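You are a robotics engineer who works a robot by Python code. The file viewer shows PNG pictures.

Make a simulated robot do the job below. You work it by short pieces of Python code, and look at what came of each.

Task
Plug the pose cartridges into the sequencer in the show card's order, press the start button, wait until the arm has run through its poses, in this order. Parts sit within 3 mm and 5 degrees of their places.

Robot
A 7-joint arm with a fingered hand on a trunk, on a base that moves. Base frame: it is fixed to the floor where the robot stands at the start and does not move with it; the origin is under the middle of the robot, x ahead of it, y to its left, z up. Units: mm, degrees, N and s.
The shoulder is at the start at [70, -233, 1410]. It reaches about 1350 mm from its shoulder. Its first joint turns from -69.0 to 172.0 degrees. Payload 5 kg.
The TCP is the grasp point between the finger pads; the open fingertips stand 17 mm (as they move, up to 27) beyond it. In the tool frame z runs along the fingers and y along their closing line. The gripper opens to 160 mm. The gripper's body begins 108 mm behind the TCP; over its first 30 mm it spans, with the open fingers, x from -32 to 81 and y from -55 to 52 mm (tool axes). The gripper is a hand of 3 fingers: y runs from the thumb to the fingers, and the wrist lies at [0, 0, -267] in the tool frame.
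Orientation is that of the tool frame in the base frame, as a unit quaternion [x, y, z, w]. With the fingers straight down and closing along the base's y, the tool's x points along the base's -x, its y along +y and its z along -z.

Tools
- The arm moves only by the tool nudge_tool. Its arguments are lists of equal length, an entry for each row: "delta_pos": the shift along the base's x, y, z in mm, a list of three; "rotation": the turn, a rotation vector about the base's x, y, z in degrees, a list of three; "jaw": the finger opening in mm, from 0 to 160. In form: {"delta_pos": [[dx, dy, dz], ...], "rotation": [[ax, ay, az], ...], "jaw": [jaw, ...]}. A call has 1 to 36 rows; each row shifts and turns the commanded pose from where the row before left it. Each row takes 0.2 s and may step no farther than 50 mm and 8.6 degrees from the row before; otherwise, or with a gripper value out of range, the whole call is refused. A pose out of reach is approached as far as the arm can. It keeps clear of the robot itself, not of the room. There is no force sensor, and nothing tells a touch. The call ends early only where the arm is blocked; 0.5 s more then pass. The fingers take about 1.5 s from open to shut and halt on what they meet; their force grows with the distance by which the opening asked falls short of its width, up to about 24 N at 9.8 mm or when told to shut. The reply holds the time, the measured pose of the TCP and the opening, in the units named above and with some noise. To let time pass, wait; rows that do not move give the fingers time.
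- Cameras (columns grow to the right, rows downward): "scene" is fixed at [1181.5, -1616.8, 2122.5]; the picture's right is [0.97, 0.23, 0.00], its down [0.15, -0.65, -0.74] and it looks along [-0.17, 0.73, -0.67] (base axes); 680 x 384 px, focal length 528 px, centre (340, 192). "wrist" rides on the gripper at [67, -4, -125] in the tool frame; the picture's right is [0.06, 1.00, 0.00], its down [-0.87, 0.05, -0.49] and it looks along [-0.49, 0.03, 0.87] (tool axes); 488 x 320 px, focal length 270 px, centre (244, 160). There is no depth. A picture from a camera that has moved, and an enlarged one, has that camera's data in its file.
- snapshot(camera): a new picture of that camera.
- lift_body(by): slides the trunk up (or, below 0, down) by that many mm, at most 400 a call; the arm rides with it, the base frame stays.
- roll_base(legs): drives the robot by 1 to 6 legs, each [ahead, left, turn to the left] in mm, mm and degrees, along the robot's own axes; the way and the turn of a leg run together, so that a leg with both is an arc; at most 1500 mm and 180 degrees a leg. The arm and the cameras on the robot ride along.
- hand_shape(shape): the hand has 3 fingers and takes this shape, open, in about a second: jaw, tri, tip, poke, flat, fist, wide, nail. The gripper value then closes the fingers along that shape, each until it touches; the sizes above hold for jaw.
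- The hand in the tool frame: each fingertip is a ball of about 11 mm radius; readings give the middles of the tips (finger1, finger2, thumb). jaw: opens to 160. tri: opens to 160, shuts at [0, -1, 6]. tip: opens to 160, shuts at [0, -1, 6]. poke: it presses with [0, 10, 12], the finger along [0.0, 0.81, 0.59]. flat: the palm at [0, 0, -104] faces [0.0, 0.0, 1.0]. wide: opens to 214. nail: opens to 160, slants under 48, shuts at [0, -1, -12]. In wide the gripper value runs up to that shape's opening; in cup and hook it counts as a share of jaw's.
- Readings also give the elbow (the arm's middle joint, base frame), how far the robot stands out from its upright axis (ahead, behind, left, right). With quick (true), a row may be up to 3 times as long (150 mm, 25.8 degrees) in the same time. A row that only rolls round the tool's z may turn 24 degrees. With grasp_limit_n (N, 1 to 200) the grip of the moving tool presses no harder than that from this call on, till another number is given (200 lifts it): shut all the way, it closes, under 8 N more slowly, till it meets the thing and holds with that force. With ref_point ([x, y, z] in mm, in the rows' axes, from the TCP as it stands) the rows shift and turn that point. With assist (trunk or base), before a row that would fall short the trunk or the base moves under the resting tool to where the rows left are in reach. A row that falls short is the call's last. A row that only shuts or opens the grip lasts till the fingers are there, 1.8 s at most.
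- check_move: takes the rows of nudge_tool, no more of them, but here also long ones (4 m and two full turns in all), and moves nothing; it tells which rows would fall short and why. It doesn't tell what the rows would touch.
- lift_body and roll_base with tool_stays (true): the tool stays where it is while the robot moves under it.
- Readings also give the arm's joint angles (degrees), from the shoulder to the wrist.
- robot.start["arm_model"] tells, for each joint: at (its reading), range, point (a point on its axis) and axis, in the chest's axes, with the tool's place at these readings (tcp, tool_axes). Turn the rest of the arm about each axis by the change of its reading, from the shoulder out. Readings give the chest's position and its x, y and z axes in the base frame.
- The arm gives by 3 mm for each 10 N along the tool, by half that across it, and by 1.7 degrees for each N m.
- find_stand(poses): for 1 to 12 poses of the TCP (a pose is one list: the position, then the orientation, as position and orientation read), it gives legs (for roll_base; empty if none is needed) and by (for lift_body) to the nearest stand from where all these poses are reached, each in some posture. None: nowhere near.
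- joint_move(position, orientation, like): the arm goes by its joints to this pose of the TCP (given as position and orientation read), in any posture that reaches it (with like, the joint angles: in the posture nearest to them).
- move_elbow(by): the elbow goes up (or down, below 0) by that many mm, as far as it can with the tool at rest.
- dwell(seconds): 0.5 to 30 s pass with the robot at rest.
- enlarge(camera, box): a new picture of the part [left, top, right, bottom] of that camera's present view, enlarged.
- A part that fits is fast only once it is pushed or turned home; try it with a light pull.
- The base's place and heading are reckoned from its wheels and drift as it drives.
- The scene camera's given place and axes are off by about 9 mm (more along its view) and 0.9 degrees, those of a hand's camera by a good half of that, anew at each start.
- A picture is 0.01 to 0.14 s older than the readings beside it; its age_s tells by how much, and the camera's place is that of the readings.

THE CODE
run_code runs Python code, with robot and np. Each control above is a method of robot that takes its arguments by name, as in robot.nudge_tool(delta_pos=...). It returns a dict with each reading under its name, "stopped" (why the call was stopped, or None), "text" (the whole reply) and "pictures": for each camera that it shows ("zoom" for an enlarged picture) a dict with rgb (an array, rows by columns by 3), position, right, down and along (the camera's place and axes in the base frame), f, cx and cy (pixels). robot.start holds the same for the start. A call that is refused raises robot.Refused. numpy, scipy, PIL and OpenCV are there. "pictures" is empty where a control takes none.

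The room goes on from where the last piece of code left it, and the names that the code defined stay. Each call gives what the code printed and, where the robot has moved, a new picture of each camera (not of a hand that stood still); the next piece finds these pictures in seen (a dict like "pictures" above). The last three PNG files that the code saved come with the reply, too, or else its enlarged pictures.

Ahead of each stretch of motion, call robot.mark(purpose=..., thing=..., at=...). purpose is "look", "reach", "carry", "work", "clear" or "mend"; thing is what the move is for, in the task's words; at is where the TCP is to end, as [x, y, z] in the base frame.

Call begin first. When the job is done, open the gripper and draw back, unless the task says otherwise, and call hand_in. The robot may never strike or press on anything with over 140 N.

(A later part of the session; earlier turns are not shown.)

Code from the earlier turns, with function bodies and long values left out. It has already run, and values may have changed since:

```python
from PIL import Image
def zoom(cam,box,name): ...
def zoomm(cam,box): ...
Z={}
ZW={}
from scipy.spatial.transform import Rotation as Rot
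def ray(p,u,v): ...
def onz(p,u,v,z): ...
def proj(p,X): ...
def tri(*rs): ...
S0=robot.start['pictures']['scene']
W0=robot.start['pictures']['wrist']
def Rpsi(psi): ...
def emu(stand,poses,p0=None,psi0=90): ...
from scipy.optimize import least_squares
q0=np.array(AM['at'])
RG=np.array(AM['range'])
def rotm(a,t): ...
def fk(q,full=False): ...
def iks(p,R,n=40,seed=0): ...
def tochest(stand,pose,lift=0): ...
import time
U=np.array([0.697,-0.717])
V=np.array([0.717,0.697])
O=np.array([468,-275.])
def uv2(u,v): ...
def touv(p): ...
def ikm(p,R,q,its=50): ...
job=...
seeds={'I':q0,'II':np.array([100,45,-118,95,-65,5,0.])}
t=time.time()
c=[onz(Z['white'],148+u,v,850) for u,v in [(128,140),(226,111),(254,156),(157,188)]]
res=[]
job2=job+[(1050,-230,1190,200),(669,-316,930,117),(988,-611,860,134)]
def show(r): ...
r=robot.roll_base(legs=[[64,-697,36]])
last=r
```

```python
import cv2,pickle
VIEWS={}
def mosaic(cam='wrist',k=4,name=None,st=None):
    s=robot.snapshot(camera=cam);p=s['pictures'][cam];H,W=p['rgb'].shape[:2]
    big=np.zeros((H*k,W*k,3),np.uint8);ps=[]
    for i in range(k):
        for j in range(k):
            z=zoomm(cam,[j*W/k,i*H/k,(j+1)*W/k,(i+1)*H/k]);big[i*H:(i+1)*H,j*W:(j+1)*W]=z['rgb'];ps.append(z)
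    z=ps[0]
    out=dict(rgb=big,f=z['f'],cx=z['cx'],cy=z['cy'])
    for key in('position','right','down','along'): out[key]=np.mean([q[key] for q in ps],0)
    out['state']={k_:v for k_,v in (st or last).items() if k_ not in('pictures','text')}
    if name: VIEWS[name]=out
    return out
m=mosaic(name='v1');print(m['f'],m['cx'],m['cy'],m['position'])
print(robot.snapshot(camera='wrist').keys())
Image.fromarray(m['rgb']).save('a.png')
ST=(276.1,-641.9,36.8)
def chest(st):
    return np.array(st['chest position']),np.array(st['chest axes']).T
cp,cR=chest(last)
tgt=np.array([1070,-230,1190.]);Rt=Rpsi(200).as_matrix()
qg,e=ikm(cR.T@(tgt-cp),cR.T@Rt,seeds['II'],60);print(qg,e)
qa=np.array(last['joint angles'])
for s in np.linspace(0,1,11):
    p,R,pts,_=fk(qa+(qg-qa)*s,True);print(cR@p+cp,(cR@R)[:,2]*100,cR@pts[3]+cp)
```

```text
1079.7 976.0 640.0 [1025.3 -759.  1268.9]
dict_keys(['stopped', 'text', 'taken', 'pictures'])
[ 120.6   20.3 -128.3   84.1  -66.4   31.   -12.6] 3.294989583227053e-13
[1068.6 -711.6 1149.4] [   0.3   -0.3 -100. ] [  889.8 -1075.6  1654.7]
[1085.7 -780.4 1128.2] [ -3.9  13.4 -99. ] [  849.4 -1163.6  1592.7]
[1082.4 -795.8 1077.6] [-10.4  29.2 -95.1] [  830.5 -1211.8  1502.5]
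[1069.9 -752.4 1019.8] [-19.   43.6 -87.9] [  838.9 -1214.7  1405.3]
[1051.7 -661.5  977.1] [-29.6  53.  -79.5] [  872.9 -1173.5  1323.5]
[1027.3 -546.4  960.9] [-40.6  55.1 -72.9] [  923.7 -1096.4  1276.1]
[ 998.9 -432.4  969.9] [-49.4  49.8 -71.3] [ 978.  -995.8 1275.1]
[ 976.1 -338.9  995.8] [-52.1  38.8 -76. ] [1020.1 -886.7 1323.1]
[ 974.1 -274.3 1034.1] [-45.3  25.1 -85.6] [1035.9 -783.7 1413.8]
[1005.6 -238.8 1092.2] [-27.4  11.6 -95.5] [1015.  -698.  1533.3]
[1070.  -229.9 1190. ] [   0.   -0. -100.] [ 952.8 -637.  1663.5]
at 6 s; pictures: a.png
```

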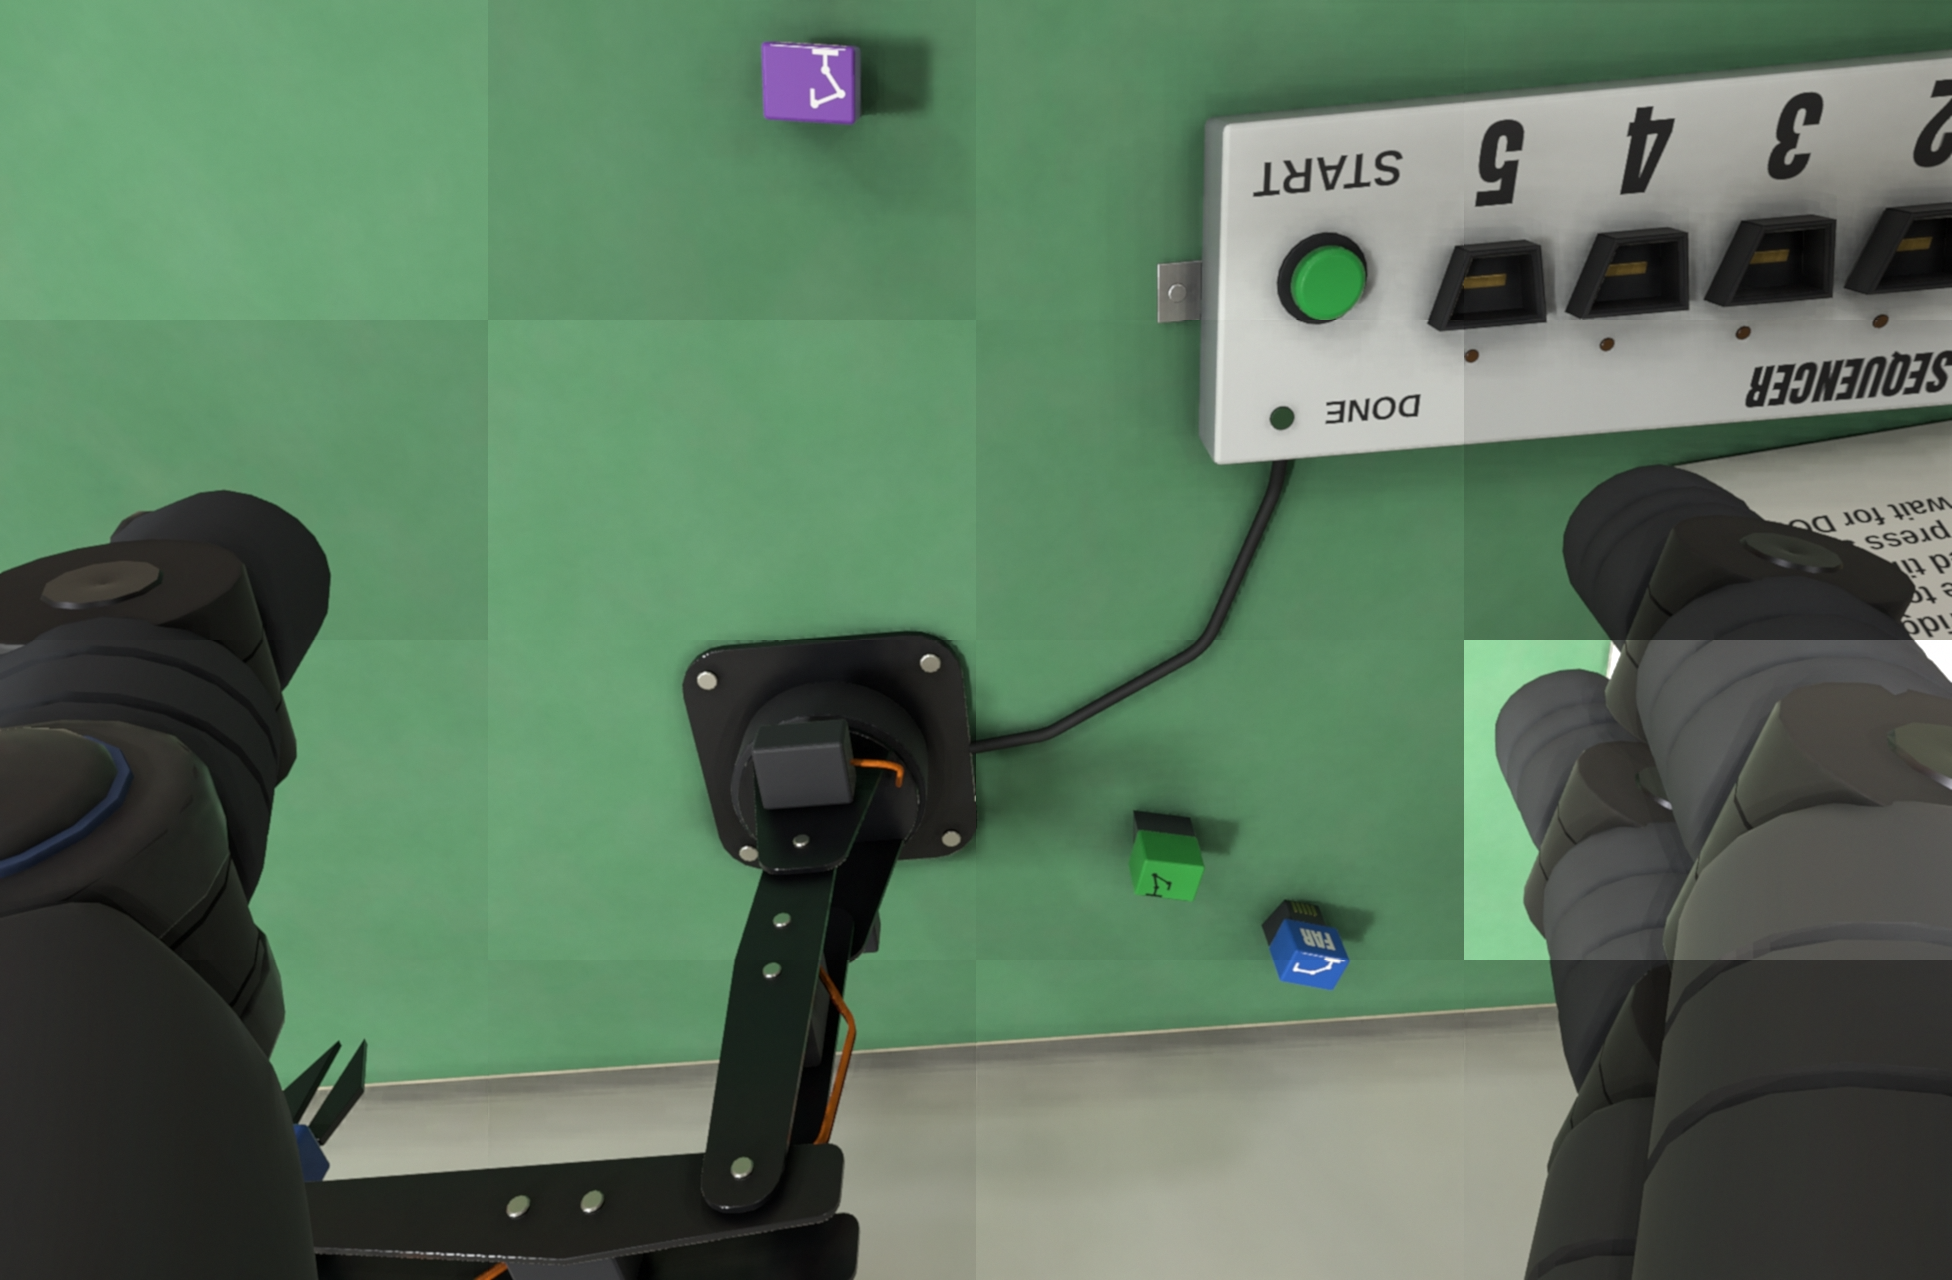

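```python
def pathinfo(qa,qb):
    P=[];T=[]
    for s in np.linspace(0,1,21):
        p,R=fk(qa+(qb-qa)*s);P.append(cR@p+cp);T.append(np.degrees(np.arccos(-(cR@R)[2,2]-1e-12)))
    P=np.array(P);d=P[-1]-P[0];L=np.linalg.norm(d);d/=max(L,1e-6)
    t=np.clip((P-P[0])@d,0,L);dev=np.linalg.norm(P-P[0]-t[:,None]*d,axis=1).max()
    return min(P[0,2],P[-1,2])-P[:,2].min(),dev,P[:,2].min(),max(T)
for tg in [(1070,-230,1190),(1070,-230,1300),(1076,-715,1143),(1050,-550,1250),(1050,-400,1350),(900,-900,1200)]:
    Q=iks(cR.T@(np.array(tg)-cp),cR.T@Rpsi(170).as_matrix(),50)
    Q=Q[(Q[:,1]<90)&(Q[:,2]<0)&(Q[:,0]>30)]
    if len(Q)==0: print(tg,'none');continue
    Q=Q[np.argsort(Q[:,2])]
    for q in Q[[0,len(Q)//2,-1]]: print(tg,q,np.array(pathinfo(qa,q)))
for d in ([-6,486,100],[-20,100,110]):
    print(robot.check_move(delta_pos=[d],rotation=[[0,0,40]],jaw=[160])['text'])
# little arm and wall from the two views
m=VIEWS['v1']
print('back edge',onz(m,365,1085,810),onz(m,1555,1005,810),touv(onz(m,365,1085,810)),touv(onz(m,1555,1005,810)))
print('button',onz(m,1329,284,852.5),'green',onz(m,1170,882,850),'blue',onz(m,1316,968,850),'purple',onz(m,810,83,850))
print('elbow of little arm',tri(ray(m,741,1167),ray(S0,461.8,250.7)))
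```

```text
(1070, -230, 1190) [ 129.3   12.7 -147.    87.3  -44.7   40.1   28.2] [191.7 259.3 957.7  53.4]
(1070, -230, 1190) [ 111.6   24.5 -111.2   81.3  -81.3   21.1   11.5] [184.4 198.1 965.   37.7]
(1070, -230, 1190) [ 109.6   24.9 -107.6   80.6  -84.    18.9   10.6] [184.  196.5 965.4  36.5]
(1070, -230, 1300) [ 135.8   11.5 -147.    84.4  -48.9   48.5   24.6] [159.3 275.2 990.1  55.6]
(1070, -230, 1300) [ 120.5   21.8 -115.    77.8  -84.    30.1    8.1] [151.6 201.  997.8  41.4]
(1070, -230, 1300) [ 120.5   21.8 -115.    77.8  -84.    30.1    8.1] [151.6 200.9 997.9  41.4]
(1076, -715, 1143) [ 144.6   67.9 -147.   116.7  -77.8   13.9   -2.5] [ 112.   148.4 1031.2   21.7]
(1076, -715, 1143) [ 136.1   71.5 -134.7  116.2  -83.9   11.7   -3.3] [  97.3  154.2 1045.7   18.3]
(1076, -715, 1143) [ 135.8   71.5 -134.3  116.2  -84.    11.7   -3.3] [  96.9  154.6 1046.    18.2]
(1050, -550, 1250) [ 146.7   45.  -147.   114.   -65.2   28.9   12.8] [ 102.2  197.2 1047.2   36.4]
(1050, -550, 1250) [ 131.6   54.2 -122.3  112.4  -84.    22.3    9.3] [  78.8  124.  1070.6   27.8]
(1050, -550, 1250) [ 131.6   54.2 -122.3  112.4  -84.    22.3    9.3] [  78.8  124.  1070.6   27.8]
(1050, -400, 1350) [ 147.3   26.3 -147.   101.   -57.3   43.8   18.5] [ 101.2  247.2 1048.2   48.3]
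(1050, -400, 1350) [ 132.6   36.9 -120.    97.6  -84.    32.3   10.2] [  82.6  157.9 1066.8   37.1]
(1050, -400, 1350) [ 132.6   36.9 -120.    97.6  -84.    32.3   10.2] [  82.6  157.9 1066.8   37. ]
(900, -900, 1200) none
would fall short: row 1 (row 1: joint 1, 2, 5 at its end (1 is at the shoulder); short by 88.0 mm and 7.0 degrees; another posture of the arm reaches the last pose; with assist the robot looks for a place from which the rows are in reach)
fingertips at the last pose, as now bent (base frame): [[976.0, -223.0, 1238.0], [983.0, -194.0, 1238.0], [1157.0, -251.0, 1240.0]]
every row is in reach
fingertips at the last pose, as now bent (base frame): [[962.0, -609.0, 1248.0], [969.0, -580.0, 1248.0], [1143.0, -637.0, 1250.0]]
back edge [1717.1 -678.4  810. ] [1188.1 -162.9  810. ] [1159.8  614.4] [421.5 594.4]
button [1001.6 -605.3  852.5] green [1247.9 -439.8  850. ] blue [1240.1 -336.8  850. ] purple [1073.  -792.7  850. ]
elbow of little arm (array([1284.7, -627.6, 1071.9]), [1.0, 1.0])
at 6 s; pictures: scene, wrist
```

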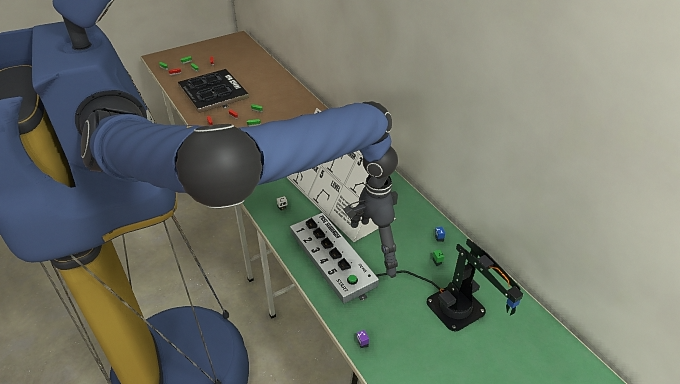

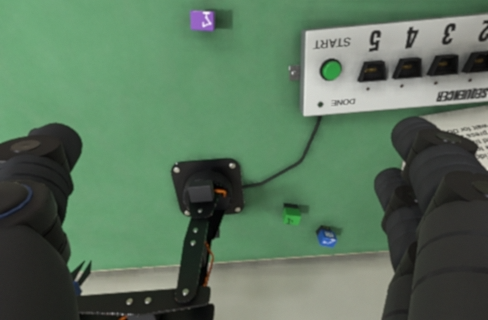

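```python
from scipy.spatial.transform import Slerp
def cur():
    return np.array(last['position'],float),Rot.from_quat(last['orientation'])
def psi_of(R):
    y=R.as_matrix()[:,1];return np.degrees(np.arctan2(y[1],y[0]))%360
def plan(wps,jaw0=None,vmax=45,wmax=8.0,blend=30,vend=None,start=None):
    """wps: list of (pos, psi or Rotation, jaw[,vmax]); rounded corners, eased ends"""
    p0,R0=cur() if start is None else start
    j0=JAW if jaw0 is None else jaw0
    P=[p0];Rs=[R0];J=[j0];Vm=[]
    for w in wps:
        P.append(np.array(w[0],float));Rs.append(w[1] if isinstance(w[1],Rot) else Rpsi(w[1]));J.append(w[2]);Vm.append(w[3] if len(w)>3 else vmax)
    dp=[];dr=[];dj=[]
    for i in range(len(wps)):
        d=P[i+1]-P[i];rv=np.degrees((Rs[i+1]*Rs[i].inv()).as_rotvec())
        if len(wps[i])>4: rv=np.array([rv[0],rv[1],0])*0+np.array([0,0,wps[i][4]])
        T=max(np.linalg.norm(d)/Vm[i],np.linalg.norm(rv)/wmax,0.3);n=max(1,int(round(T*20)))
        dp+=[d/n]*n;dr+=[rv/n]*n;dj+=[(J[i+1]-J[i])/n]*n
    X=np.c_[np.array(dp),np.array(dr),np.array(dj)]
    k=np.ones(blend)/blend
    X=np.stack([np.convolve(X[:,c],k) for c in range(7)],1)
    n=int(np.ceil(len(X)/20));X=np.vstack([X,np.zeros((n*20-len(X),7))]).reshape(n,20,7).sum(1)
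    return dict(delta_pos=X[:,:3].tolist(),rotation=X[:,3:6].tolist(),jaw=np.clip(j0+np.cumsum(X[:,6]),0,160).round(2).tolist())
JAW=160
def run(rows,check=True,**kw):
    global last,JAW
    n=len(rows['jaw'])
    if check and n<=36:
        c=robot.check_move(**rows)
        if 'every row is in reach' not in c['text']:
            print('NOT RUN:',c['text']);return None
    for a in range(0,n,36):
        r=robot.nudge_tool(**{k:v[a:a+36] for k,v in rows.items()},**kw);last=r
        if r['stopped']: break
    JAW=rows['jaw'][-1]
    print(n,'rows; psi %.1f'%psi_of(cur()[1]),end=' ');show(r)
    return r
robot.mark(purpose='reach',thing='LOW cartridge (behind the show card)',at=[1030,-620,1245])
r=robot.hand_shape(shape='tri');last=r;show(r)
r=run(plan([((1030,-620,1245),150,130)]))
```

```text
{'stopped': None, 'clock': 6.6, 'position': [1075.9, -715.8, 1142.3], 'orientation': [-0.315, 0.949, 0.0, -0.001], 'width': 159.9, 'fingertips': [[14.7, 89.3, 7.1], [-15.4, 89.6, 6.8], [0.5, -91.9, 5.2]], 'joint angles': [-26.3, 119.9, 17.7, 118.6, -66.8, 17.5, 43.7], 'elbow': [889.5, -1077.5, 1654.7], 'robot x, y, heading': [276.0, -641.7, 36.8], 'chest position': [285.3, -646.0, 1409.9]}
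5 rows; psi 150.0 {'stopped': None, 'clock': 8.7, 'position': [1028.8, -619.2, 1247.5], 'orientation': [-0.5, 0.866, -0.001, 0.001], 'width': 128.6, 'fingertips': [[14.5, 75.1, 5.5], [-14.5, 74.8, 5.9], [0.7, -77.4, 5.5]], 'joint angles': [-24.6, 130.8, 25.9, 121.0, -65.5, 27.6, 32.0], 'elbow': [869.7, -1008.1, 1743.3], 'robot x, y, heading': [276.0, -641.7, 36.8], 'chest position': [284.9, -645.8, 1410.2]}
at 9 s; pictures: scene, wrist
```

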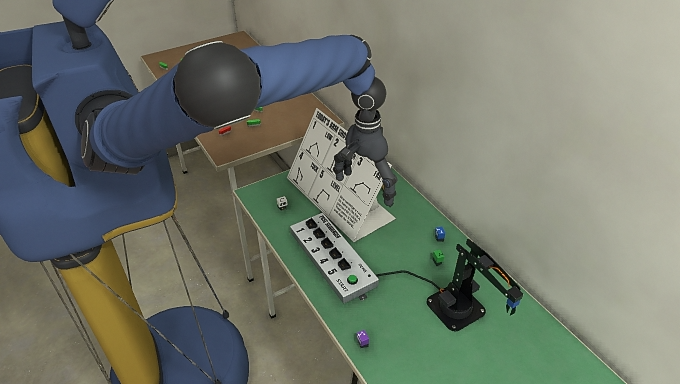

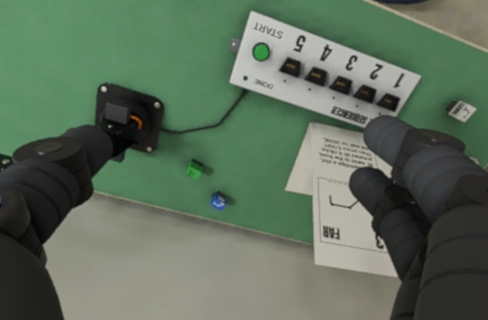

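```python
m=mosaic(name='v2');Image.fromarray(m['rgb']).save('a.png')
cp,cR=chest(last);qa=np.array(last['joint angles'])
tgt=np.array([1075,-400,1245.]);Rt=Rpsi(180)
qg,e=ikm(cR.T@(tgt-cp),cR.T@Rt.as_matrix(),seeds['II'],60);print(qg,e,pathinfo(qa,qg))
robot.mark(purpose='reach',thing='LOW cartridge (behind the show card)',at=tgt.tolist())
try:
    r=robot.joint_move(position=tgt.tolist(),orientation=Rt.as_quat().tolist(),like=qg.tolist());last=r;print(r['text'])
except robot.Refused as ex: print('refused',ex)
```

```text
[ 130.7   35.9 -130.8   99.8  -70.4   29.1    3.9] 5.61200911815712e-13 (np.float64(157.8103562258393), np.float64(180.98603190101804), np.float64(1087.136050264161), np.float64(41.0636246517367))
clock: 21.2
position: [1074.2, -400.7, 1245.3]
orientation: [0.708, -0.706, 0.0, 0.001]
width: 129.5
shape: tri
fingertips: [[14.9, 74.8, 7.6], [-14.7, 75.1, 6.7], [0.7, -77.4, 5.5]]
joint angles: [129.3, 37.0, -127.1, 100.3, -73.6, 27.9, 3.8]
elbow: [957.8, -812.7, 1689.4]
trunk travel left (down, up): [-800.0, 140.0]
robot x, y, heading: [276.0, -641.7, 36.8]
stands out: [870.0, 280.0, 280.0, 655.0]
chest position: [285.1, -644.1, 1409.9]
chest axes: [[0.8011, 0.5985, -0.0046], [-0.5985, 0.8011, 0.0042], [0.0061, -0.0006, 1.0]]
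at 21 s; pictures: scene, wrist, a.png
```

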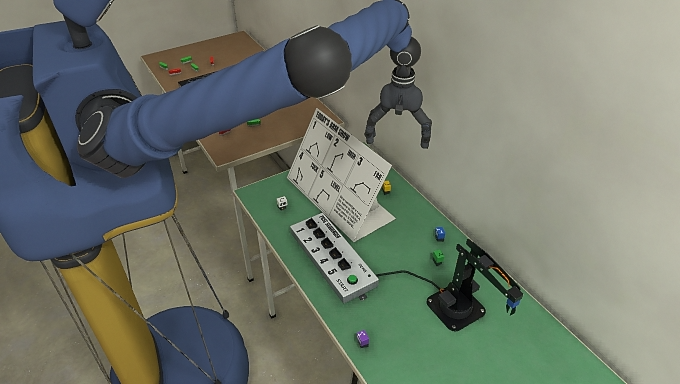

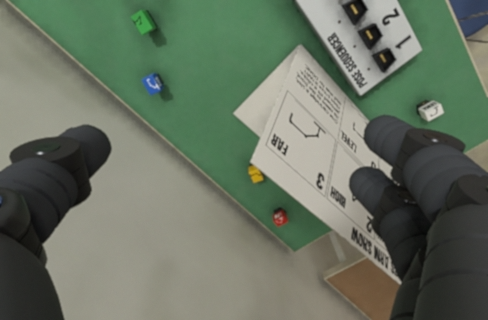

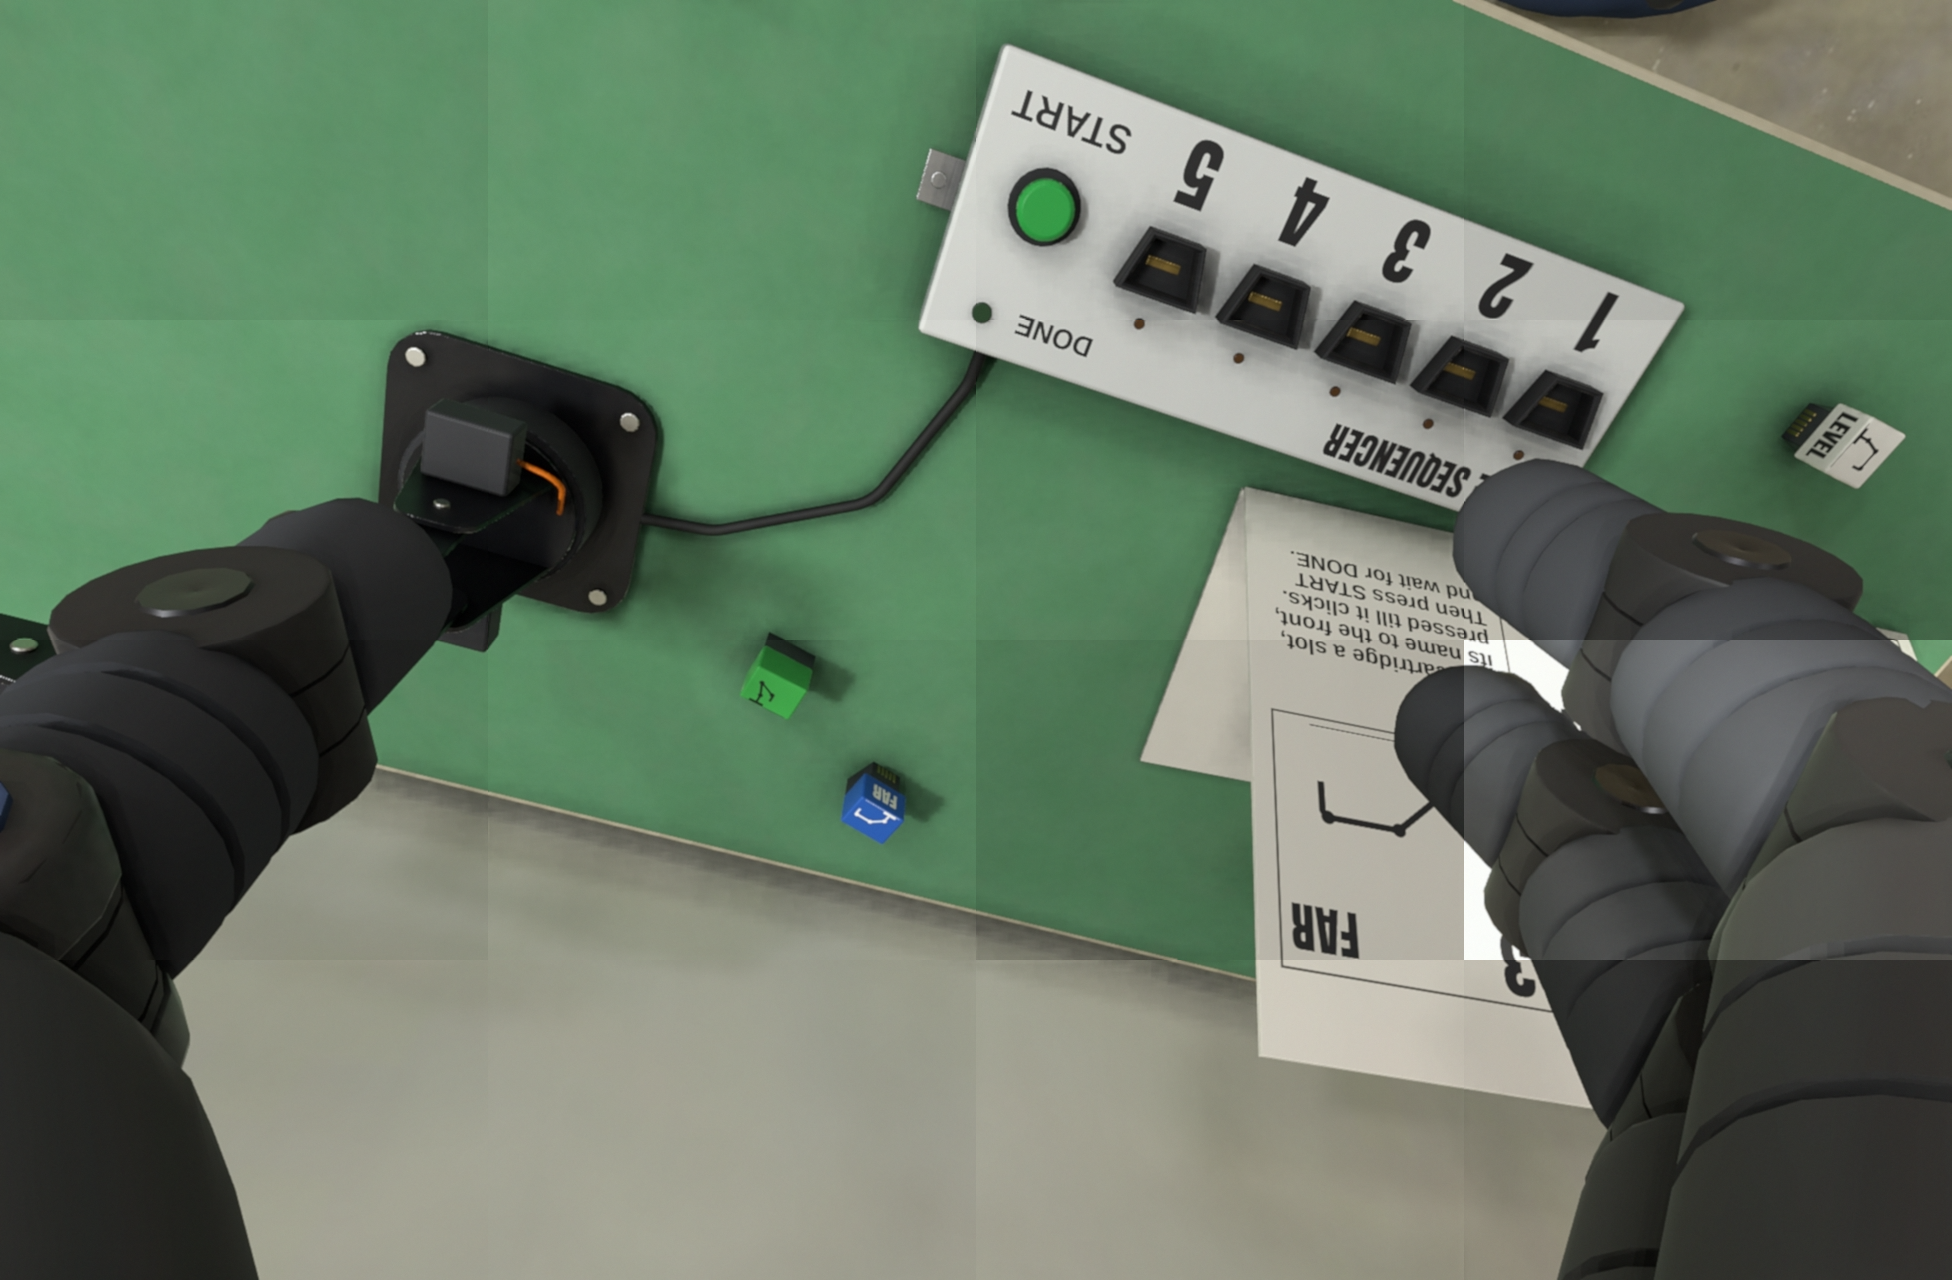

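```python
m=mosaic(name='v3');Image.fromarray(m['rgb']).save('a.png')
ims=[]
for (u,v) in [(281,217),(257,174),(144,22)]:
    p=zoomm('wrist',[u-30,v-20,u+30,v+20]);ims.append(p['rgb'][:,84:404])
Image.fromarray(np.hstack(ims)).resize((1920,640),Image.BICUBIC).save('b.png')
```

```text
at 21 s; pictures: a.png, b.png
```

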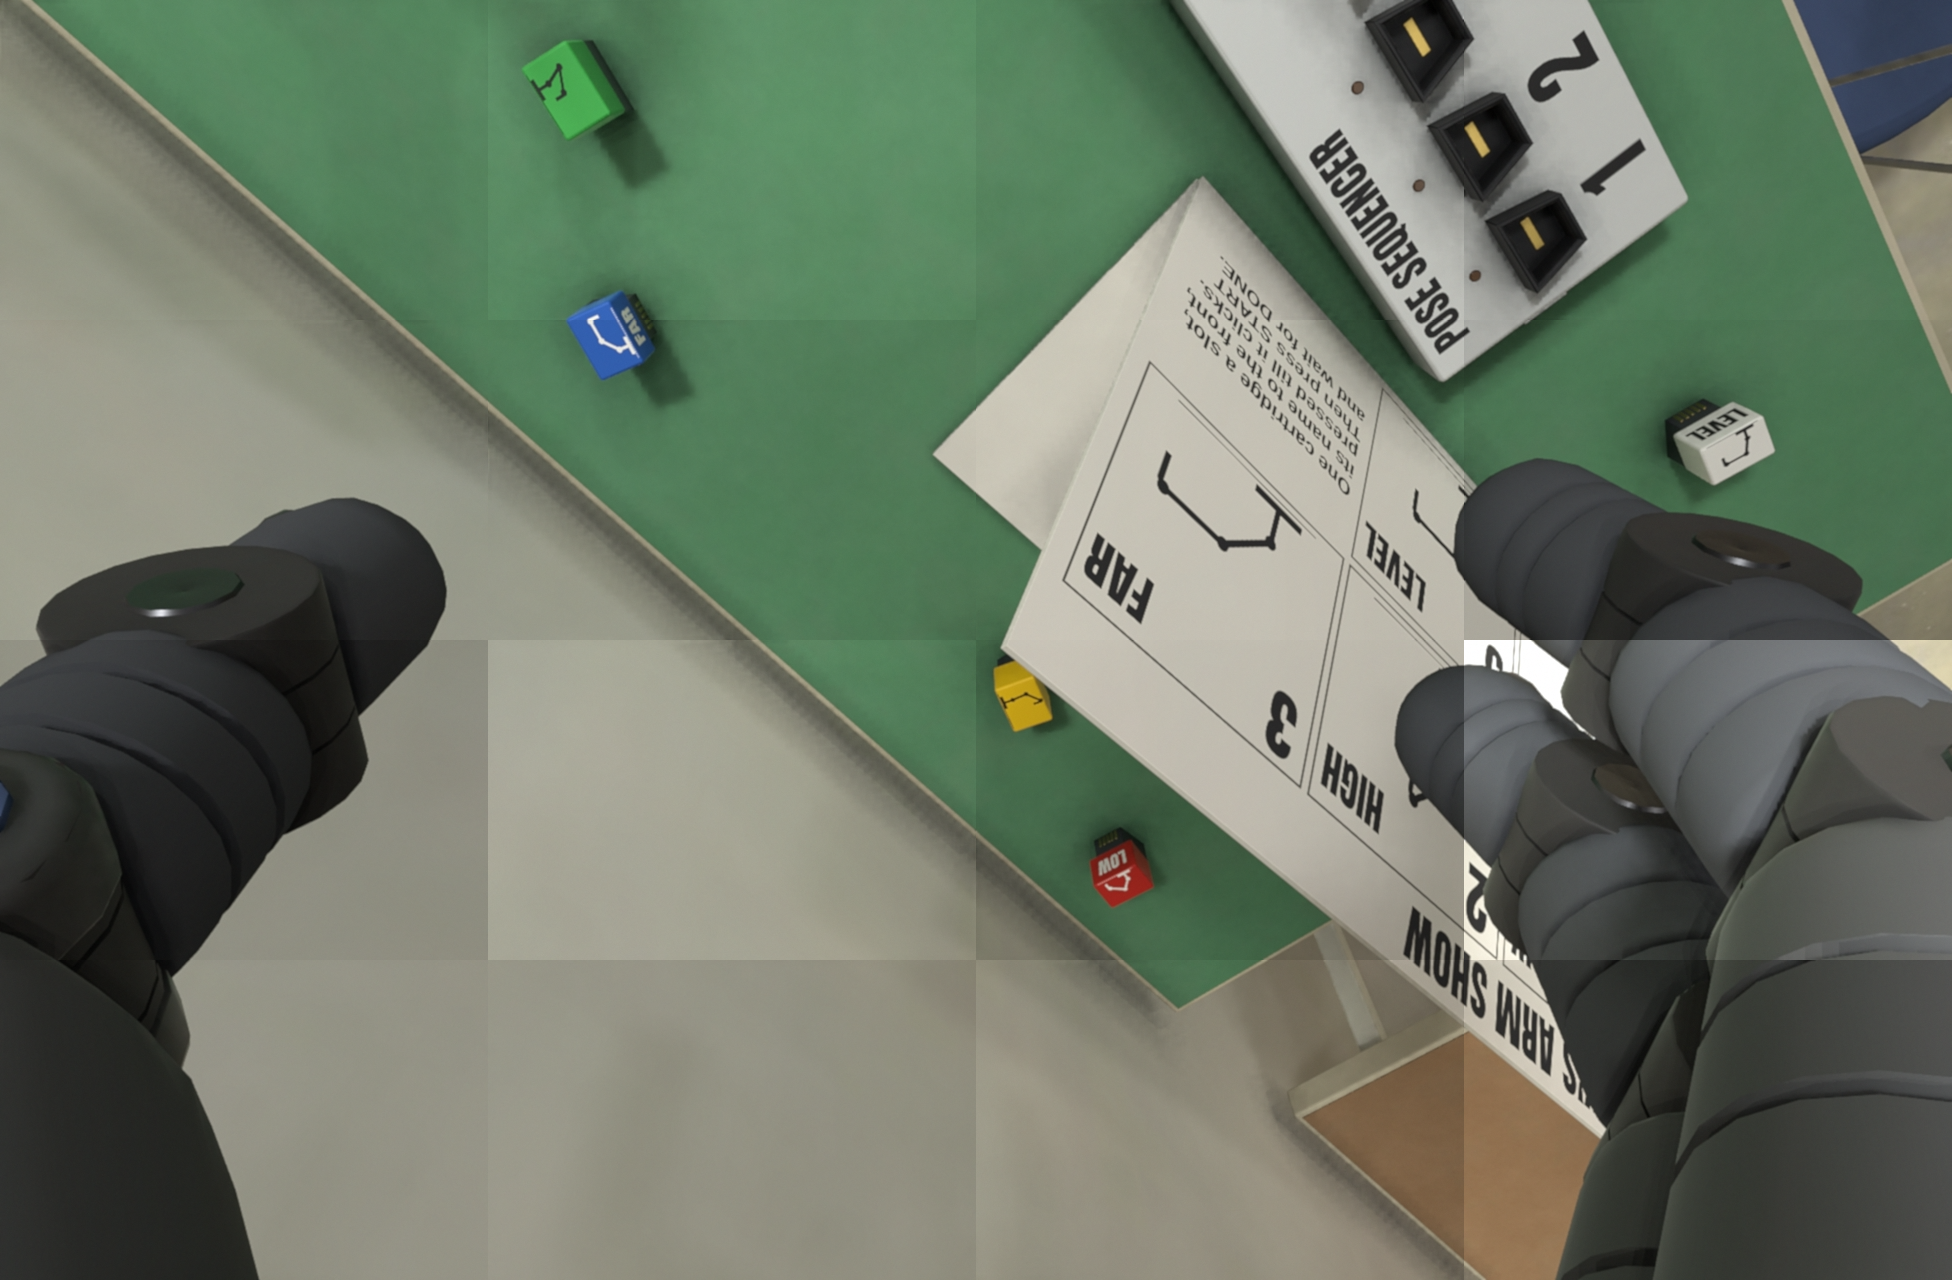

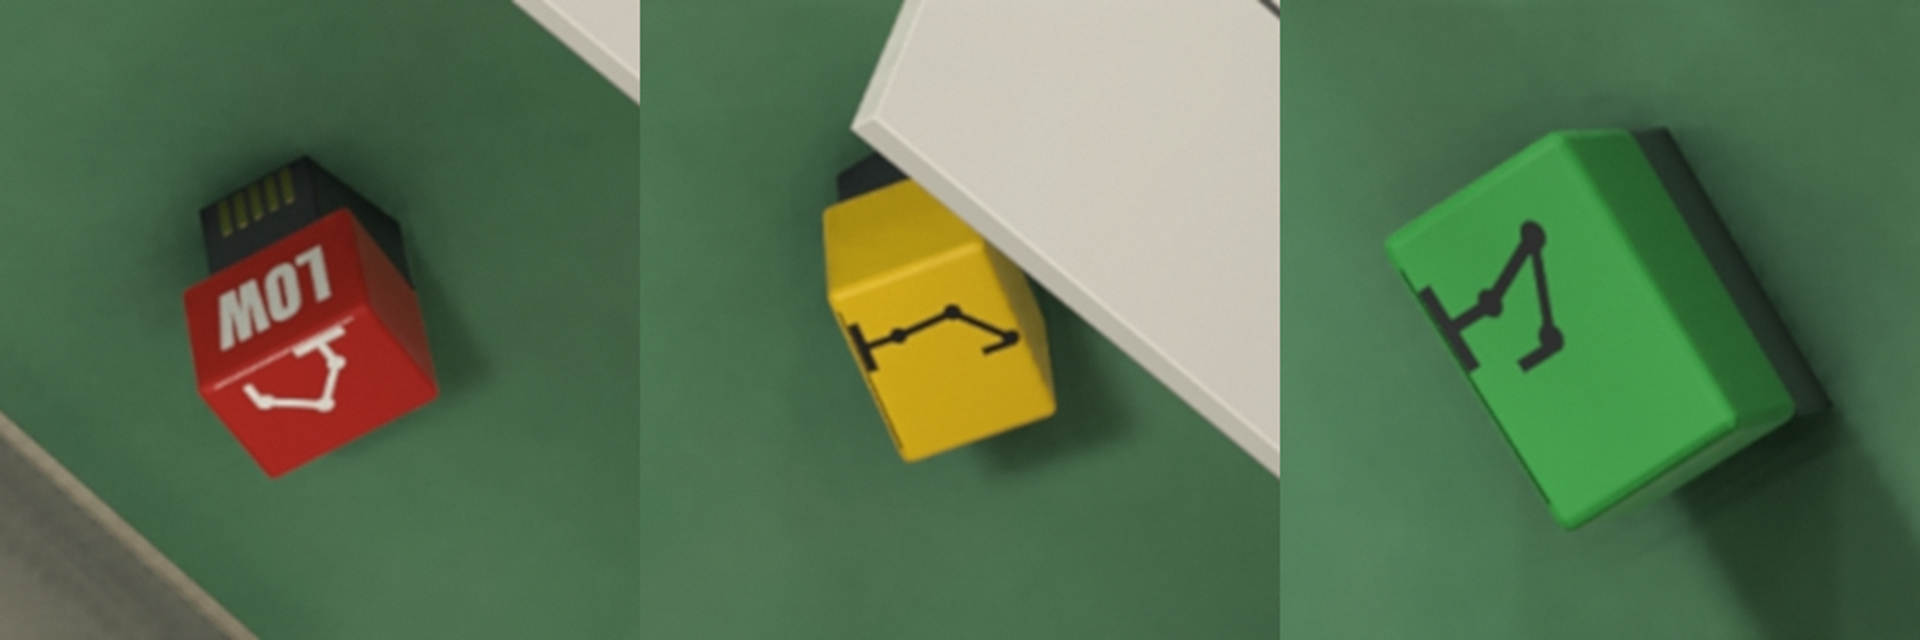

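```python
def camR(p): return np.stack([p['right'],p['down'],p['along']],1)
for n,m in VIEWS.items():
    s=m['state'];R=Rot.from_quat(s['orientation']).as_matrix()
    print(n,R.T@(m['position']-s['position']),(R.T@camR(m)).T.ravel()*1000)
def blob(m,u,v,r,mode='dark'):
    for it in range(2):
        u0,v0=int(round(u)),int(round(v))
        a=m['rgb'][max(0,v0-r):v0+r+1,max(0,u0-r):u0+r+1].astype(float)
        if mode=='dark': g=-a.mean(2)
        elif mode=='light': g=a.mean(2)
        elif mode=='gold': g=a[...,0]-a[...,2]
        elif mode=='green': g=a[...,1]-a[...,0]
        th=(np.percentile(g,98)+np.percentile(g,30))/2
        n,lab=cv2.connectedComponents((g>th).astype(np.uint8))
        cy_,cx_=v0-max(0,v0-r),u0-max(0,u0-r)
        L=lab[cy_,cx_]
        if L==0: L=1+np.argmax([(lab==i).sum() for i in range(1,n)])
        yy,xx=np.nonzero(lab==L);u=xx.mean()+max(0,u0-r);v=yy.mean()+max(0,v0-r)
    return u+.5,v+.5
OBS=[]
def add(view,name,u,v,r=None,mode='dark',sig=None):
    global OBS
    if r: 
        uu,vv=blob(VIEWS[view],u,v,r,mode)
        if np.hypot(uu-u,vv-v)>4: print('moved',view,name,uu-u,vv-v)
        u,v=uu,vv
    OBS=[o for o in OBS if not(o[0]==view and o[1]==name)]
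    OBS.append((view,name,u,v,sig or (0.7 if r else 1.5)))
for n,(u,v) in dict(L5=(1471,355),L4=(1607,344),L3=(1743,332),L2=(1880,321)).items(): add('v1',n,u,v,13)
add('v1','done',1282,418,20)
for n,(u,v) in dict(L5=(1139,323),L4=(1238,358),L3=(1335,391),L2=(1428,423),L1=(1518,455)).items(): add('v2',n,u,v,9)
add('v2','done',982,313,16)
for n,(u,v) in dict(L3=(1357,87),L2=(1419,185),L1=(1475,275)).items(): add('v3',n,u,v,10)
for n,(u,v) in dict(sA=(707,680),sB=(930,663),sC=(951,838)).items(): add('v1',n,u,v,14,'light')
for n,(u,v) in dict(sA=(415,356),sB=(629,422),sC=(597,597)).items(): add('v2',n,u,v,14,'light')
add('v1','tab',1177,293);add('v2','tab',938,179)
add('v1','btn',1329,284);add('v2','btn',1045,209)
add('v2','cardBR',1244,488);add('v3','cardBR',1201,177)
add('v2','standR',1141,761);add('v3','standR',933,454)
add('v2','cardTR',1259,1056);add('v3','cardTR',1002,649)
add('v2','farA',1329,818,sig=1);add('v3','farA',1164,485,sig=1)
add('v2','farB',1400,830,sig=1);add('v3','farB',1224,544,sig=1)
add('v2','fr3',1272,709,sig=1);add('v3','fr3',1150,362,sig=1)
add('v2','fr4',1282,966,sig=1);add('v3','fr4',1064,580,sig=1)
add('v2','boxFL',1685,305);add('v3','boxFL',1688,199)
add('v1','boxBR',1218,463);add('v2','boxBR',920,327)
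def crop(m,u,v,r,k):
    a=Image.fromarray(m['rgb']).crop((u-r,v-r,u+r,v+r)).resize((2*r*k,2*r*k),Image.BICUBIC);return np.array(a)
rows=[]
for vw,cs in dict(v1=[(1170,860),(1310,945)],v2=[(778,676),(875,803),(1845,445)],v3=[(575,88),(612,335),(1722,442)]).items():
    ims=[crop(VIEWS[vw],u,v,64,4) for u,v in cs]
    while len(ims)<3: ims.append(np.zeros_like(ims[0]))
    rows.append(np.hstack(ims))
Image.fromarray(np.vstack(rows)).save('a.png')
```

```text
v1 [  66.9   -4.3 -126.6] [  62.2  998.1   -1.1 -869.6   53.7 -490.7 -489.8   31.4  871.3]
v2 [  68.2   -2.5 -123.9] [  60.6  998.1    0.7 -868.3   53.  -493.2 -492.4   29.3  869.9]
v3 [  65.6   -4.4 -123.6] [  61.1  998.2   -3.1 -868.2   51.6 -493.6 -492.4   32.9  869.7]
at 21 s; pictures: a.png
```

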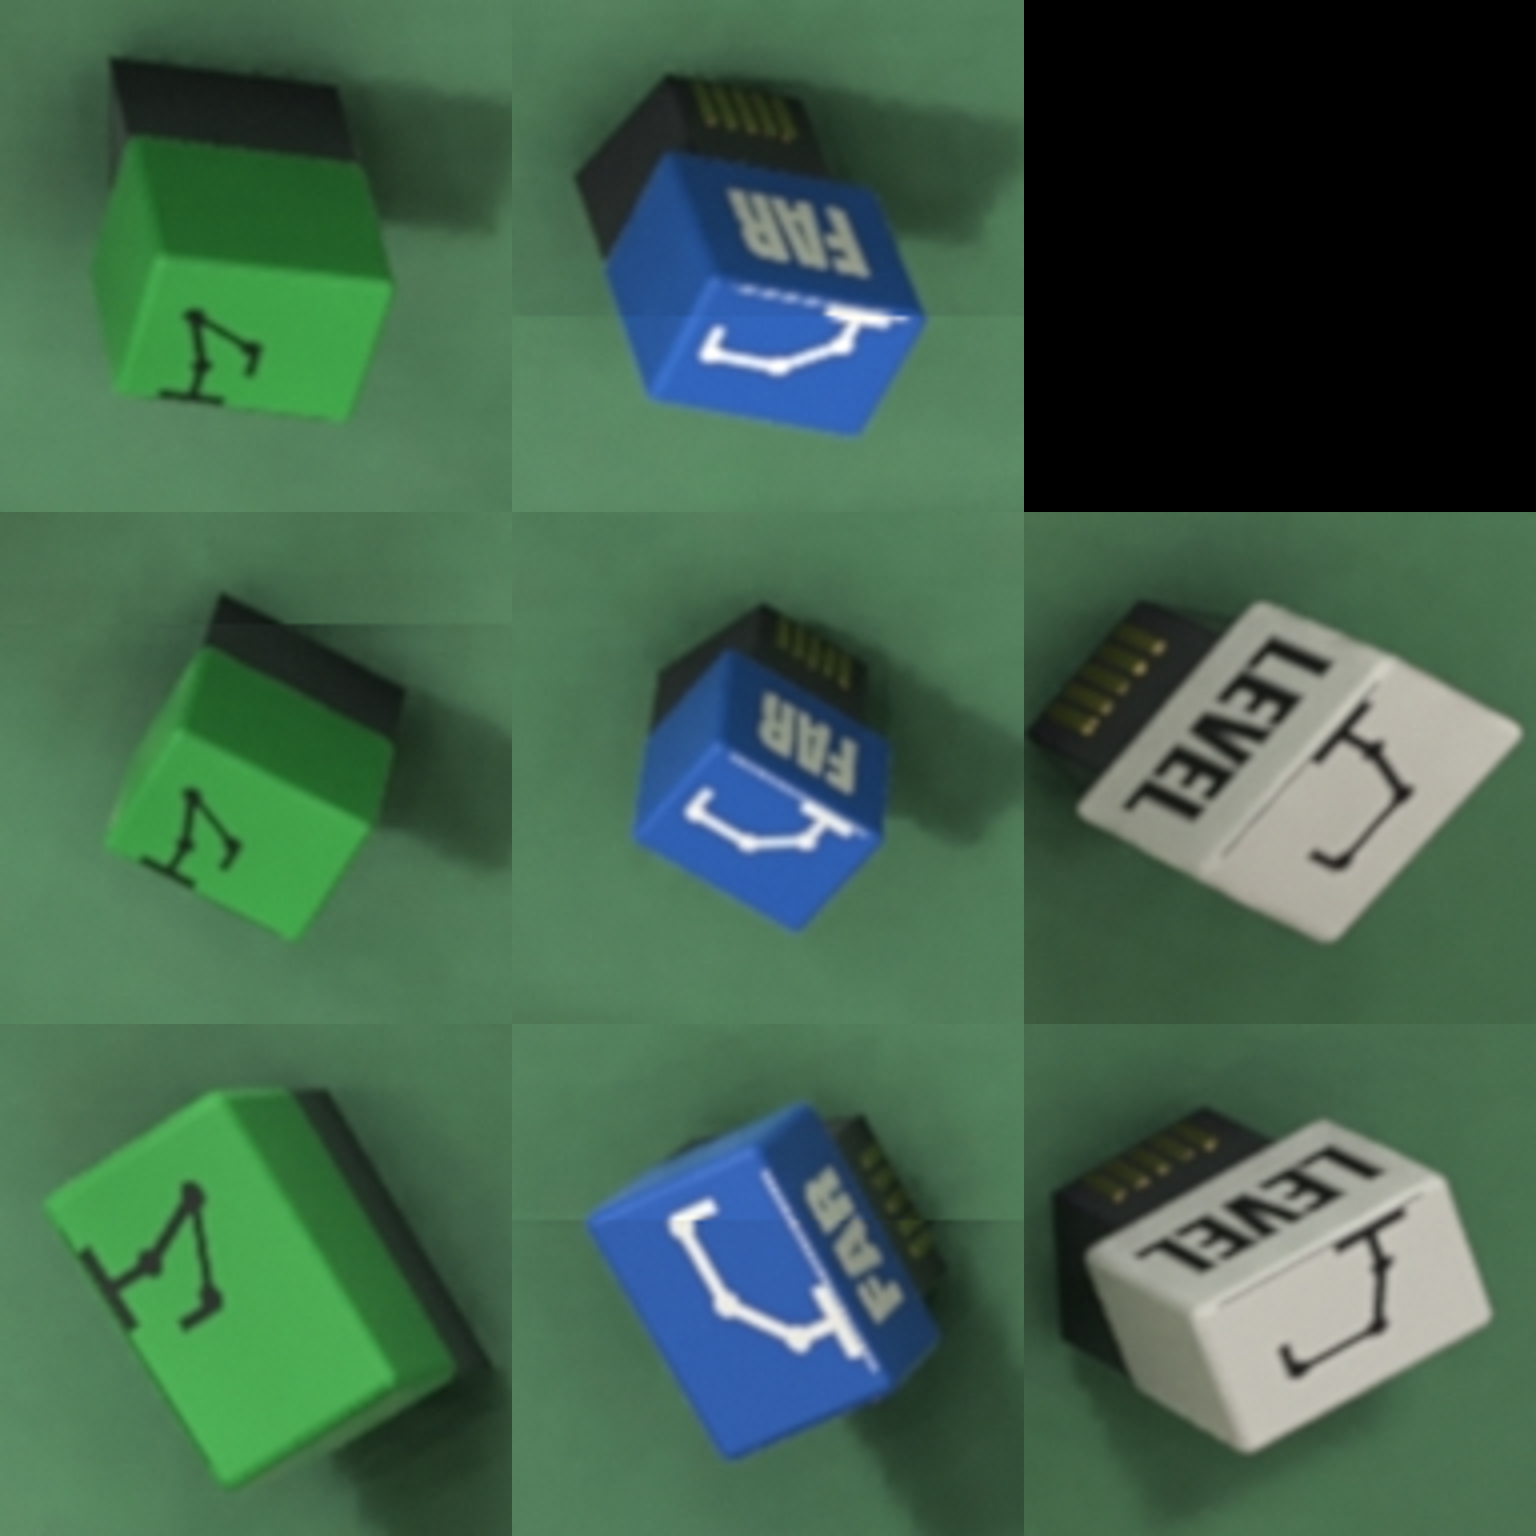

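```python
for i in range(5):
    p=robot.snapshot(camera='wrist')['pictures']['wrist'];print(p['position'],p['along']*1000,p['age_s'])
print(VIEWS['v3']['position'],VIEWS['v3']['along']*1000)
print(seen['wrist']['position'],seen['wrist']['along']*1000)
def addc(view,name,cu,cv_,x,y,ox,oy,r=64,k=4,sig=0.7):
    add(view,name,cu-r+(x-ox)/k,cv_-r+(y-oy)/k,sig=sig)
for n,(x,y) in dict(g1=(201,367),g2=(195,316),g3=(255,351)).items(): addc('v1',n,1170,860,x,y,0,0)
for n,(x,y) in dict(g1=(187,845),g2=(192,794),g3=(236,846)).items(): addc('v2',n,778,676,x,y,0,512)
for n,(x,y) in dict(g1=(151,1264),g2=(192,1194),g3=(211,1300)).items(): addc('v3',n,575,88,x,y,0,1024)
for n,(x,y) in dict(b1=(843,346),b2=(779,367),b3=(711,354)).items(): addc('v1',n,1310,945,x,y,512,0)
for n,(x,y) in dict(b1=(808,842),b2=(749,845),b3=(695,811)).items(): addc('v2',n,875,803,x,y,512,512)
for n,(x,y) in dict(b1=(801,1339),b2=(726,1305),b3=(680,1221)).items(): addc('v3',n,612,335,x,y,512,1024)
for n,(x,y) in dict(w1=(1373,747),w2=(1402,792),w3=(1340,862)).items(): addc('v2',n,1845,445,x,y,1024,512)
for n,(x,y) in dict(w1=(1382,1264),w2=(1379,1325),w3=(1297,1370)).items(): addc('v3',n,1722,442,x,y,1024,1024)
def orth(M):
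    u,s,vt=np.linalg.svd(M);return u@vt
def corrected(m,c,e=None):
    R=orth(camR(m));p=m['position']+R@c[:3];R2=R@Rot.from_rotvec(np.radians(c[3:6])).as_matrix()
    if e is not None:
        p=p+e[:3];R2=Rot.from_rotvec(np.radians(e[3:6])).as_matrix()@R2
    o=dict(m);o.update(position=p,right=R2[:,0],down=R2[:,1],along=R2[:,2],f=m['f']*(1+(c[6] if len(c)>6 else 0)));return o
def bundle(sp=0.7,sr=0.1,verbose=True):
    global CAL,LM,VE
    names=sorted({o[1] for o in OBS if sum(1 for q in OBS if q[1]==o[1])>1});vs=sorted({o[0] for o in OBS})
    ob=[o for o in OBS if o[1] in names]
    X0=np.array([tri(*[ray(VIEWS[o[0]],o[2],o[3]) for o in ob if o[1]==n])[0] for n in names])
    def f(x):
        c=x[:7];E=x[7:7+6*len(vs)].reshape(-1,6);X=x[7+6*len(vs):].reshape(-1,3)
        C={v:corrected(VIEWS[v],c,E[i]) for i,v in enumerate(vs)}
        r=[(proj(C[o[0]],X[names.index(o[1])])-o[2:4])/o[4] for o in ob]
        return np.r_[np.ravel(r),c[:3]/3,c[3:6]/0.35,c[6]/0.002,(E[:,:3]/sp).ravel(),(E[:,3:]/sr).ravel()]
    s=least_squares(f,np.r_[np.zeros(7+6*len(vs)),X0.ravel()],loss='soft_l1',f_scale=2)
    CAL=s.x[:7];VE={v:s.x[7+6*i:13+6*i] for i,v in enumerate(vs)};LM=dict(zip(names,s.x[7+6*len(vs):].reshape(-1,3)))
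    sd=np.sqrt(np.diag(np.linalg.inv(s.jac.T@s.jac)))
    with np.printoptions(precision=3):
        print('cal',CAL,'sd',sd[:7],'rms',np.sqrt(np.mean(s.fun[:2*len(ob)]**2)))
        if verbose:
            for v in vs: print(v,VE[v])
    r=s.fun[:2*len(ob)].reshape(-1,2)
    for o,e in zip(ob,r):
        if np.linalg.norm(e)>2.5: print('big',o[:2],e)
    if verbose:
        for i,n in enumerate(names): print(n,LM[n],sd[7+6*len(vs)+3*i:][:3])
bundle()
```

```text
[1079.  -466.1 1369. ] [ -35.5  491.1 -870.3] 0.137
[1079.  -466.1 1369. ] [ -35.5  491.1 -870.3] 0.137
[1079.  -466.1 1369. ] [ -35.5  491.1 -870.3] 0.137
[1079.  -466.1 1369. ] [ -35.5  491.1 -870.3] 0.137
[1079.  -466.1 1369. ] [ -35.5  491.1 -870.3] 0.137
[1079.  -466.1 1369. ] [ -35.5  491.1 -870.3]
[1079.  -466.1 1369. ] [ -35.5  491.1 -870.3]
cal [ 0.686 -0.854 -0.452  0.045  0.232  0.168 -0.   ] sd [2.119 2.348 2.81  0.158 0.266 0.28  0.002] rms 0.20510879718951872
v1 [-0.122  0.189 -0.242  0.054 -0.04  -0.007]
v2 [ 0.185 -0.181  0.388 -0.041  0.035 -0.01 ]
v3 [-0.063 -0.008 -0.136 -0.015 -0.007  0.015]
L1 [ 828.2 -380.7  835.3] [2.  2.4 6. ]
L2 [ 865.9 -418.6  835.8] [2.  2.2 5.8]
L3 [ 903.6 -456.4  836. ] [2.  2.1 5.6]
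L4 [ 941.5 -494.4  836.7] [2.2 2.2 5.6]
L5 [ 979.4 -532.1  836.6] [2.4 2.2 5.4]
b1 [1236.6 -322.5  843.7] [4.4 3.7 5.4]
b2 [1245.2 -326.   843.6] [4.4 3.7 5.4]
b3 [1249.2 -335.9  844.3] [4.4 3.6 5.3]
boxBR [1075.3 -579.9  843.2] [3.  2.7 6.5]
boxFL [ 737.7 -420.4  833.3] [2.3 2.4 6.7]
btn [ 998.7 -602.5  850.1] [2.4 2.3 6.2]
cardBR [ 960.4 -412.9  804.5] [2.5 2.6 6.5]
cardTR [1056.1 -293.7 1065.5] [2.6 3.  4.1]
done [1045.7 -571.4  837.5] [2.7 2.3 5.3]
farA [ 991.1 -317.5  971.9] [2.4 2.7 4.6]
farB [ 962.7 -293.   969.5] [2.4 2.9 4.7]
fr3 [ 994.8 -353.1  924.6] [2.4 2.6 4.9]
fr4 [1034.4 -304.5 1034.3] [2.5 2.8 4.1]
g1 [1256.  -435.8  844.1] [4.3 3.1 5. ]
g2 [1250.6 -442.9  844.4] [4.2 3.1 5. ]
g3 [1249.7 -432.7  844.5] [4.2 3.1 5. ]
sA [1321.4 -677.8  811. ] [5.4 3.3 6. ]
sB [1242.8 -599.2  810.2] [4.4 2.9 5.8]
sC [1321.9 -520.2  809.9] [5.2 3.4 5.9]
standR [1083.5 -264.5  803.8] [3.5 4.2 7.1]
tab [1039.5 -631.5  805.4] [2.8 2.4 7.2]
w1 [ 667.5 -311.4  840.4] [2.6 3.1 6.6]
w2 [ 665.  -303.6  841. ] [2.6 3.1 6.6]
w3 [ 672.9 -296.9  840.8] [2.6 3.2 6.6]
at 21 s; pictures: none, as the robot has not moved
```

```python
MP=np.array([67.,-3.7,-124.9]);MR=orth(np.array([[61.5,998.1,-1],[-868.8,53,-492.3],[-491.3,31.2,870.4]]).T/1000)
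for n,m in VIEWS.items():
    m['given']={k:m[k].copy() for k in('position','right','down','along')}
def setsrc(w):
    for n,m in VIEWS.items():
        s=m['state'];R=Rot.from_quat(s['orientation']).as_matrix();g=m['given']
        p=w*(s['position']+R@MP)+(1-w)*g['position'];C=orth(w*(R@MR)+(1-w)*camR(g))
        m.update(position=p,right=C[:,0],down=C[:,1],along=C[:,2])
for w in (0,0.5,1):
    setsrc(w);print(w);bundle(0.05,0.005,False);print([LM[k] for k in('L1','L5','w1','b1','cardBR','sA')])
print(repr(last['orientation']),repr(last['position']))
```

```text
0
cal [ 0.177 -2.898 -1.435  0.103  0.188  0.633 -0.002] sd [1.139 2.14  2.86  0.087 0.088 0.127 0.002] rms 0.24709457950575678
[array([ 828.4, -382.1,  837.8]), array([ 978.1, -534.1,  838.4]), array([ 668.7, -311.7,  843.4]), array([1236.1, -327.2,  845.3]), array([ 960. , -415.3,  807. ]), array([1318.7, -681.8,  810.7])]
0.5
cal [-2.383 -6.03  -2.733  0.026  0.156  1.126 -0.001] sd [1.161 2.464 3.249 0.09  0.089 0.134 0.002] rms 0.23383928988697833
[array([ 830.8, -383.9,  840.1]), array([ 978.9, -536.5,  839.4]), array([ 671.9, -312.4,  846. ]), array([1237.6, -332.3,  846.7]), array([ 961.7, -417.9,  809.1]), array([1317.3, -686.3,  810.6])]
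1
cal [-5.045 -9.603 -3.538 -0.054  0.131  1.641  0.   ] sd [1.231 2.775 3.627 0.095 0.093 0.14  0.002] rms 0.3994147609993151
[array([ 833.2, -385.7,  841.9]), array([ 979.6, -539. ,  839.7]), array([ 675.1, -313. ,  848.1]), array([1239.1, -337.7,  847.6]), array([ 963.3, -420.7,  810.7]), array([1315.8, -690.9,  809.8])]
[0.708, -0.706, 0.0, 0.001] [1074.2, -400.7, 1245.3]
at 21 s; pictures: none, as the robot has not moved
```

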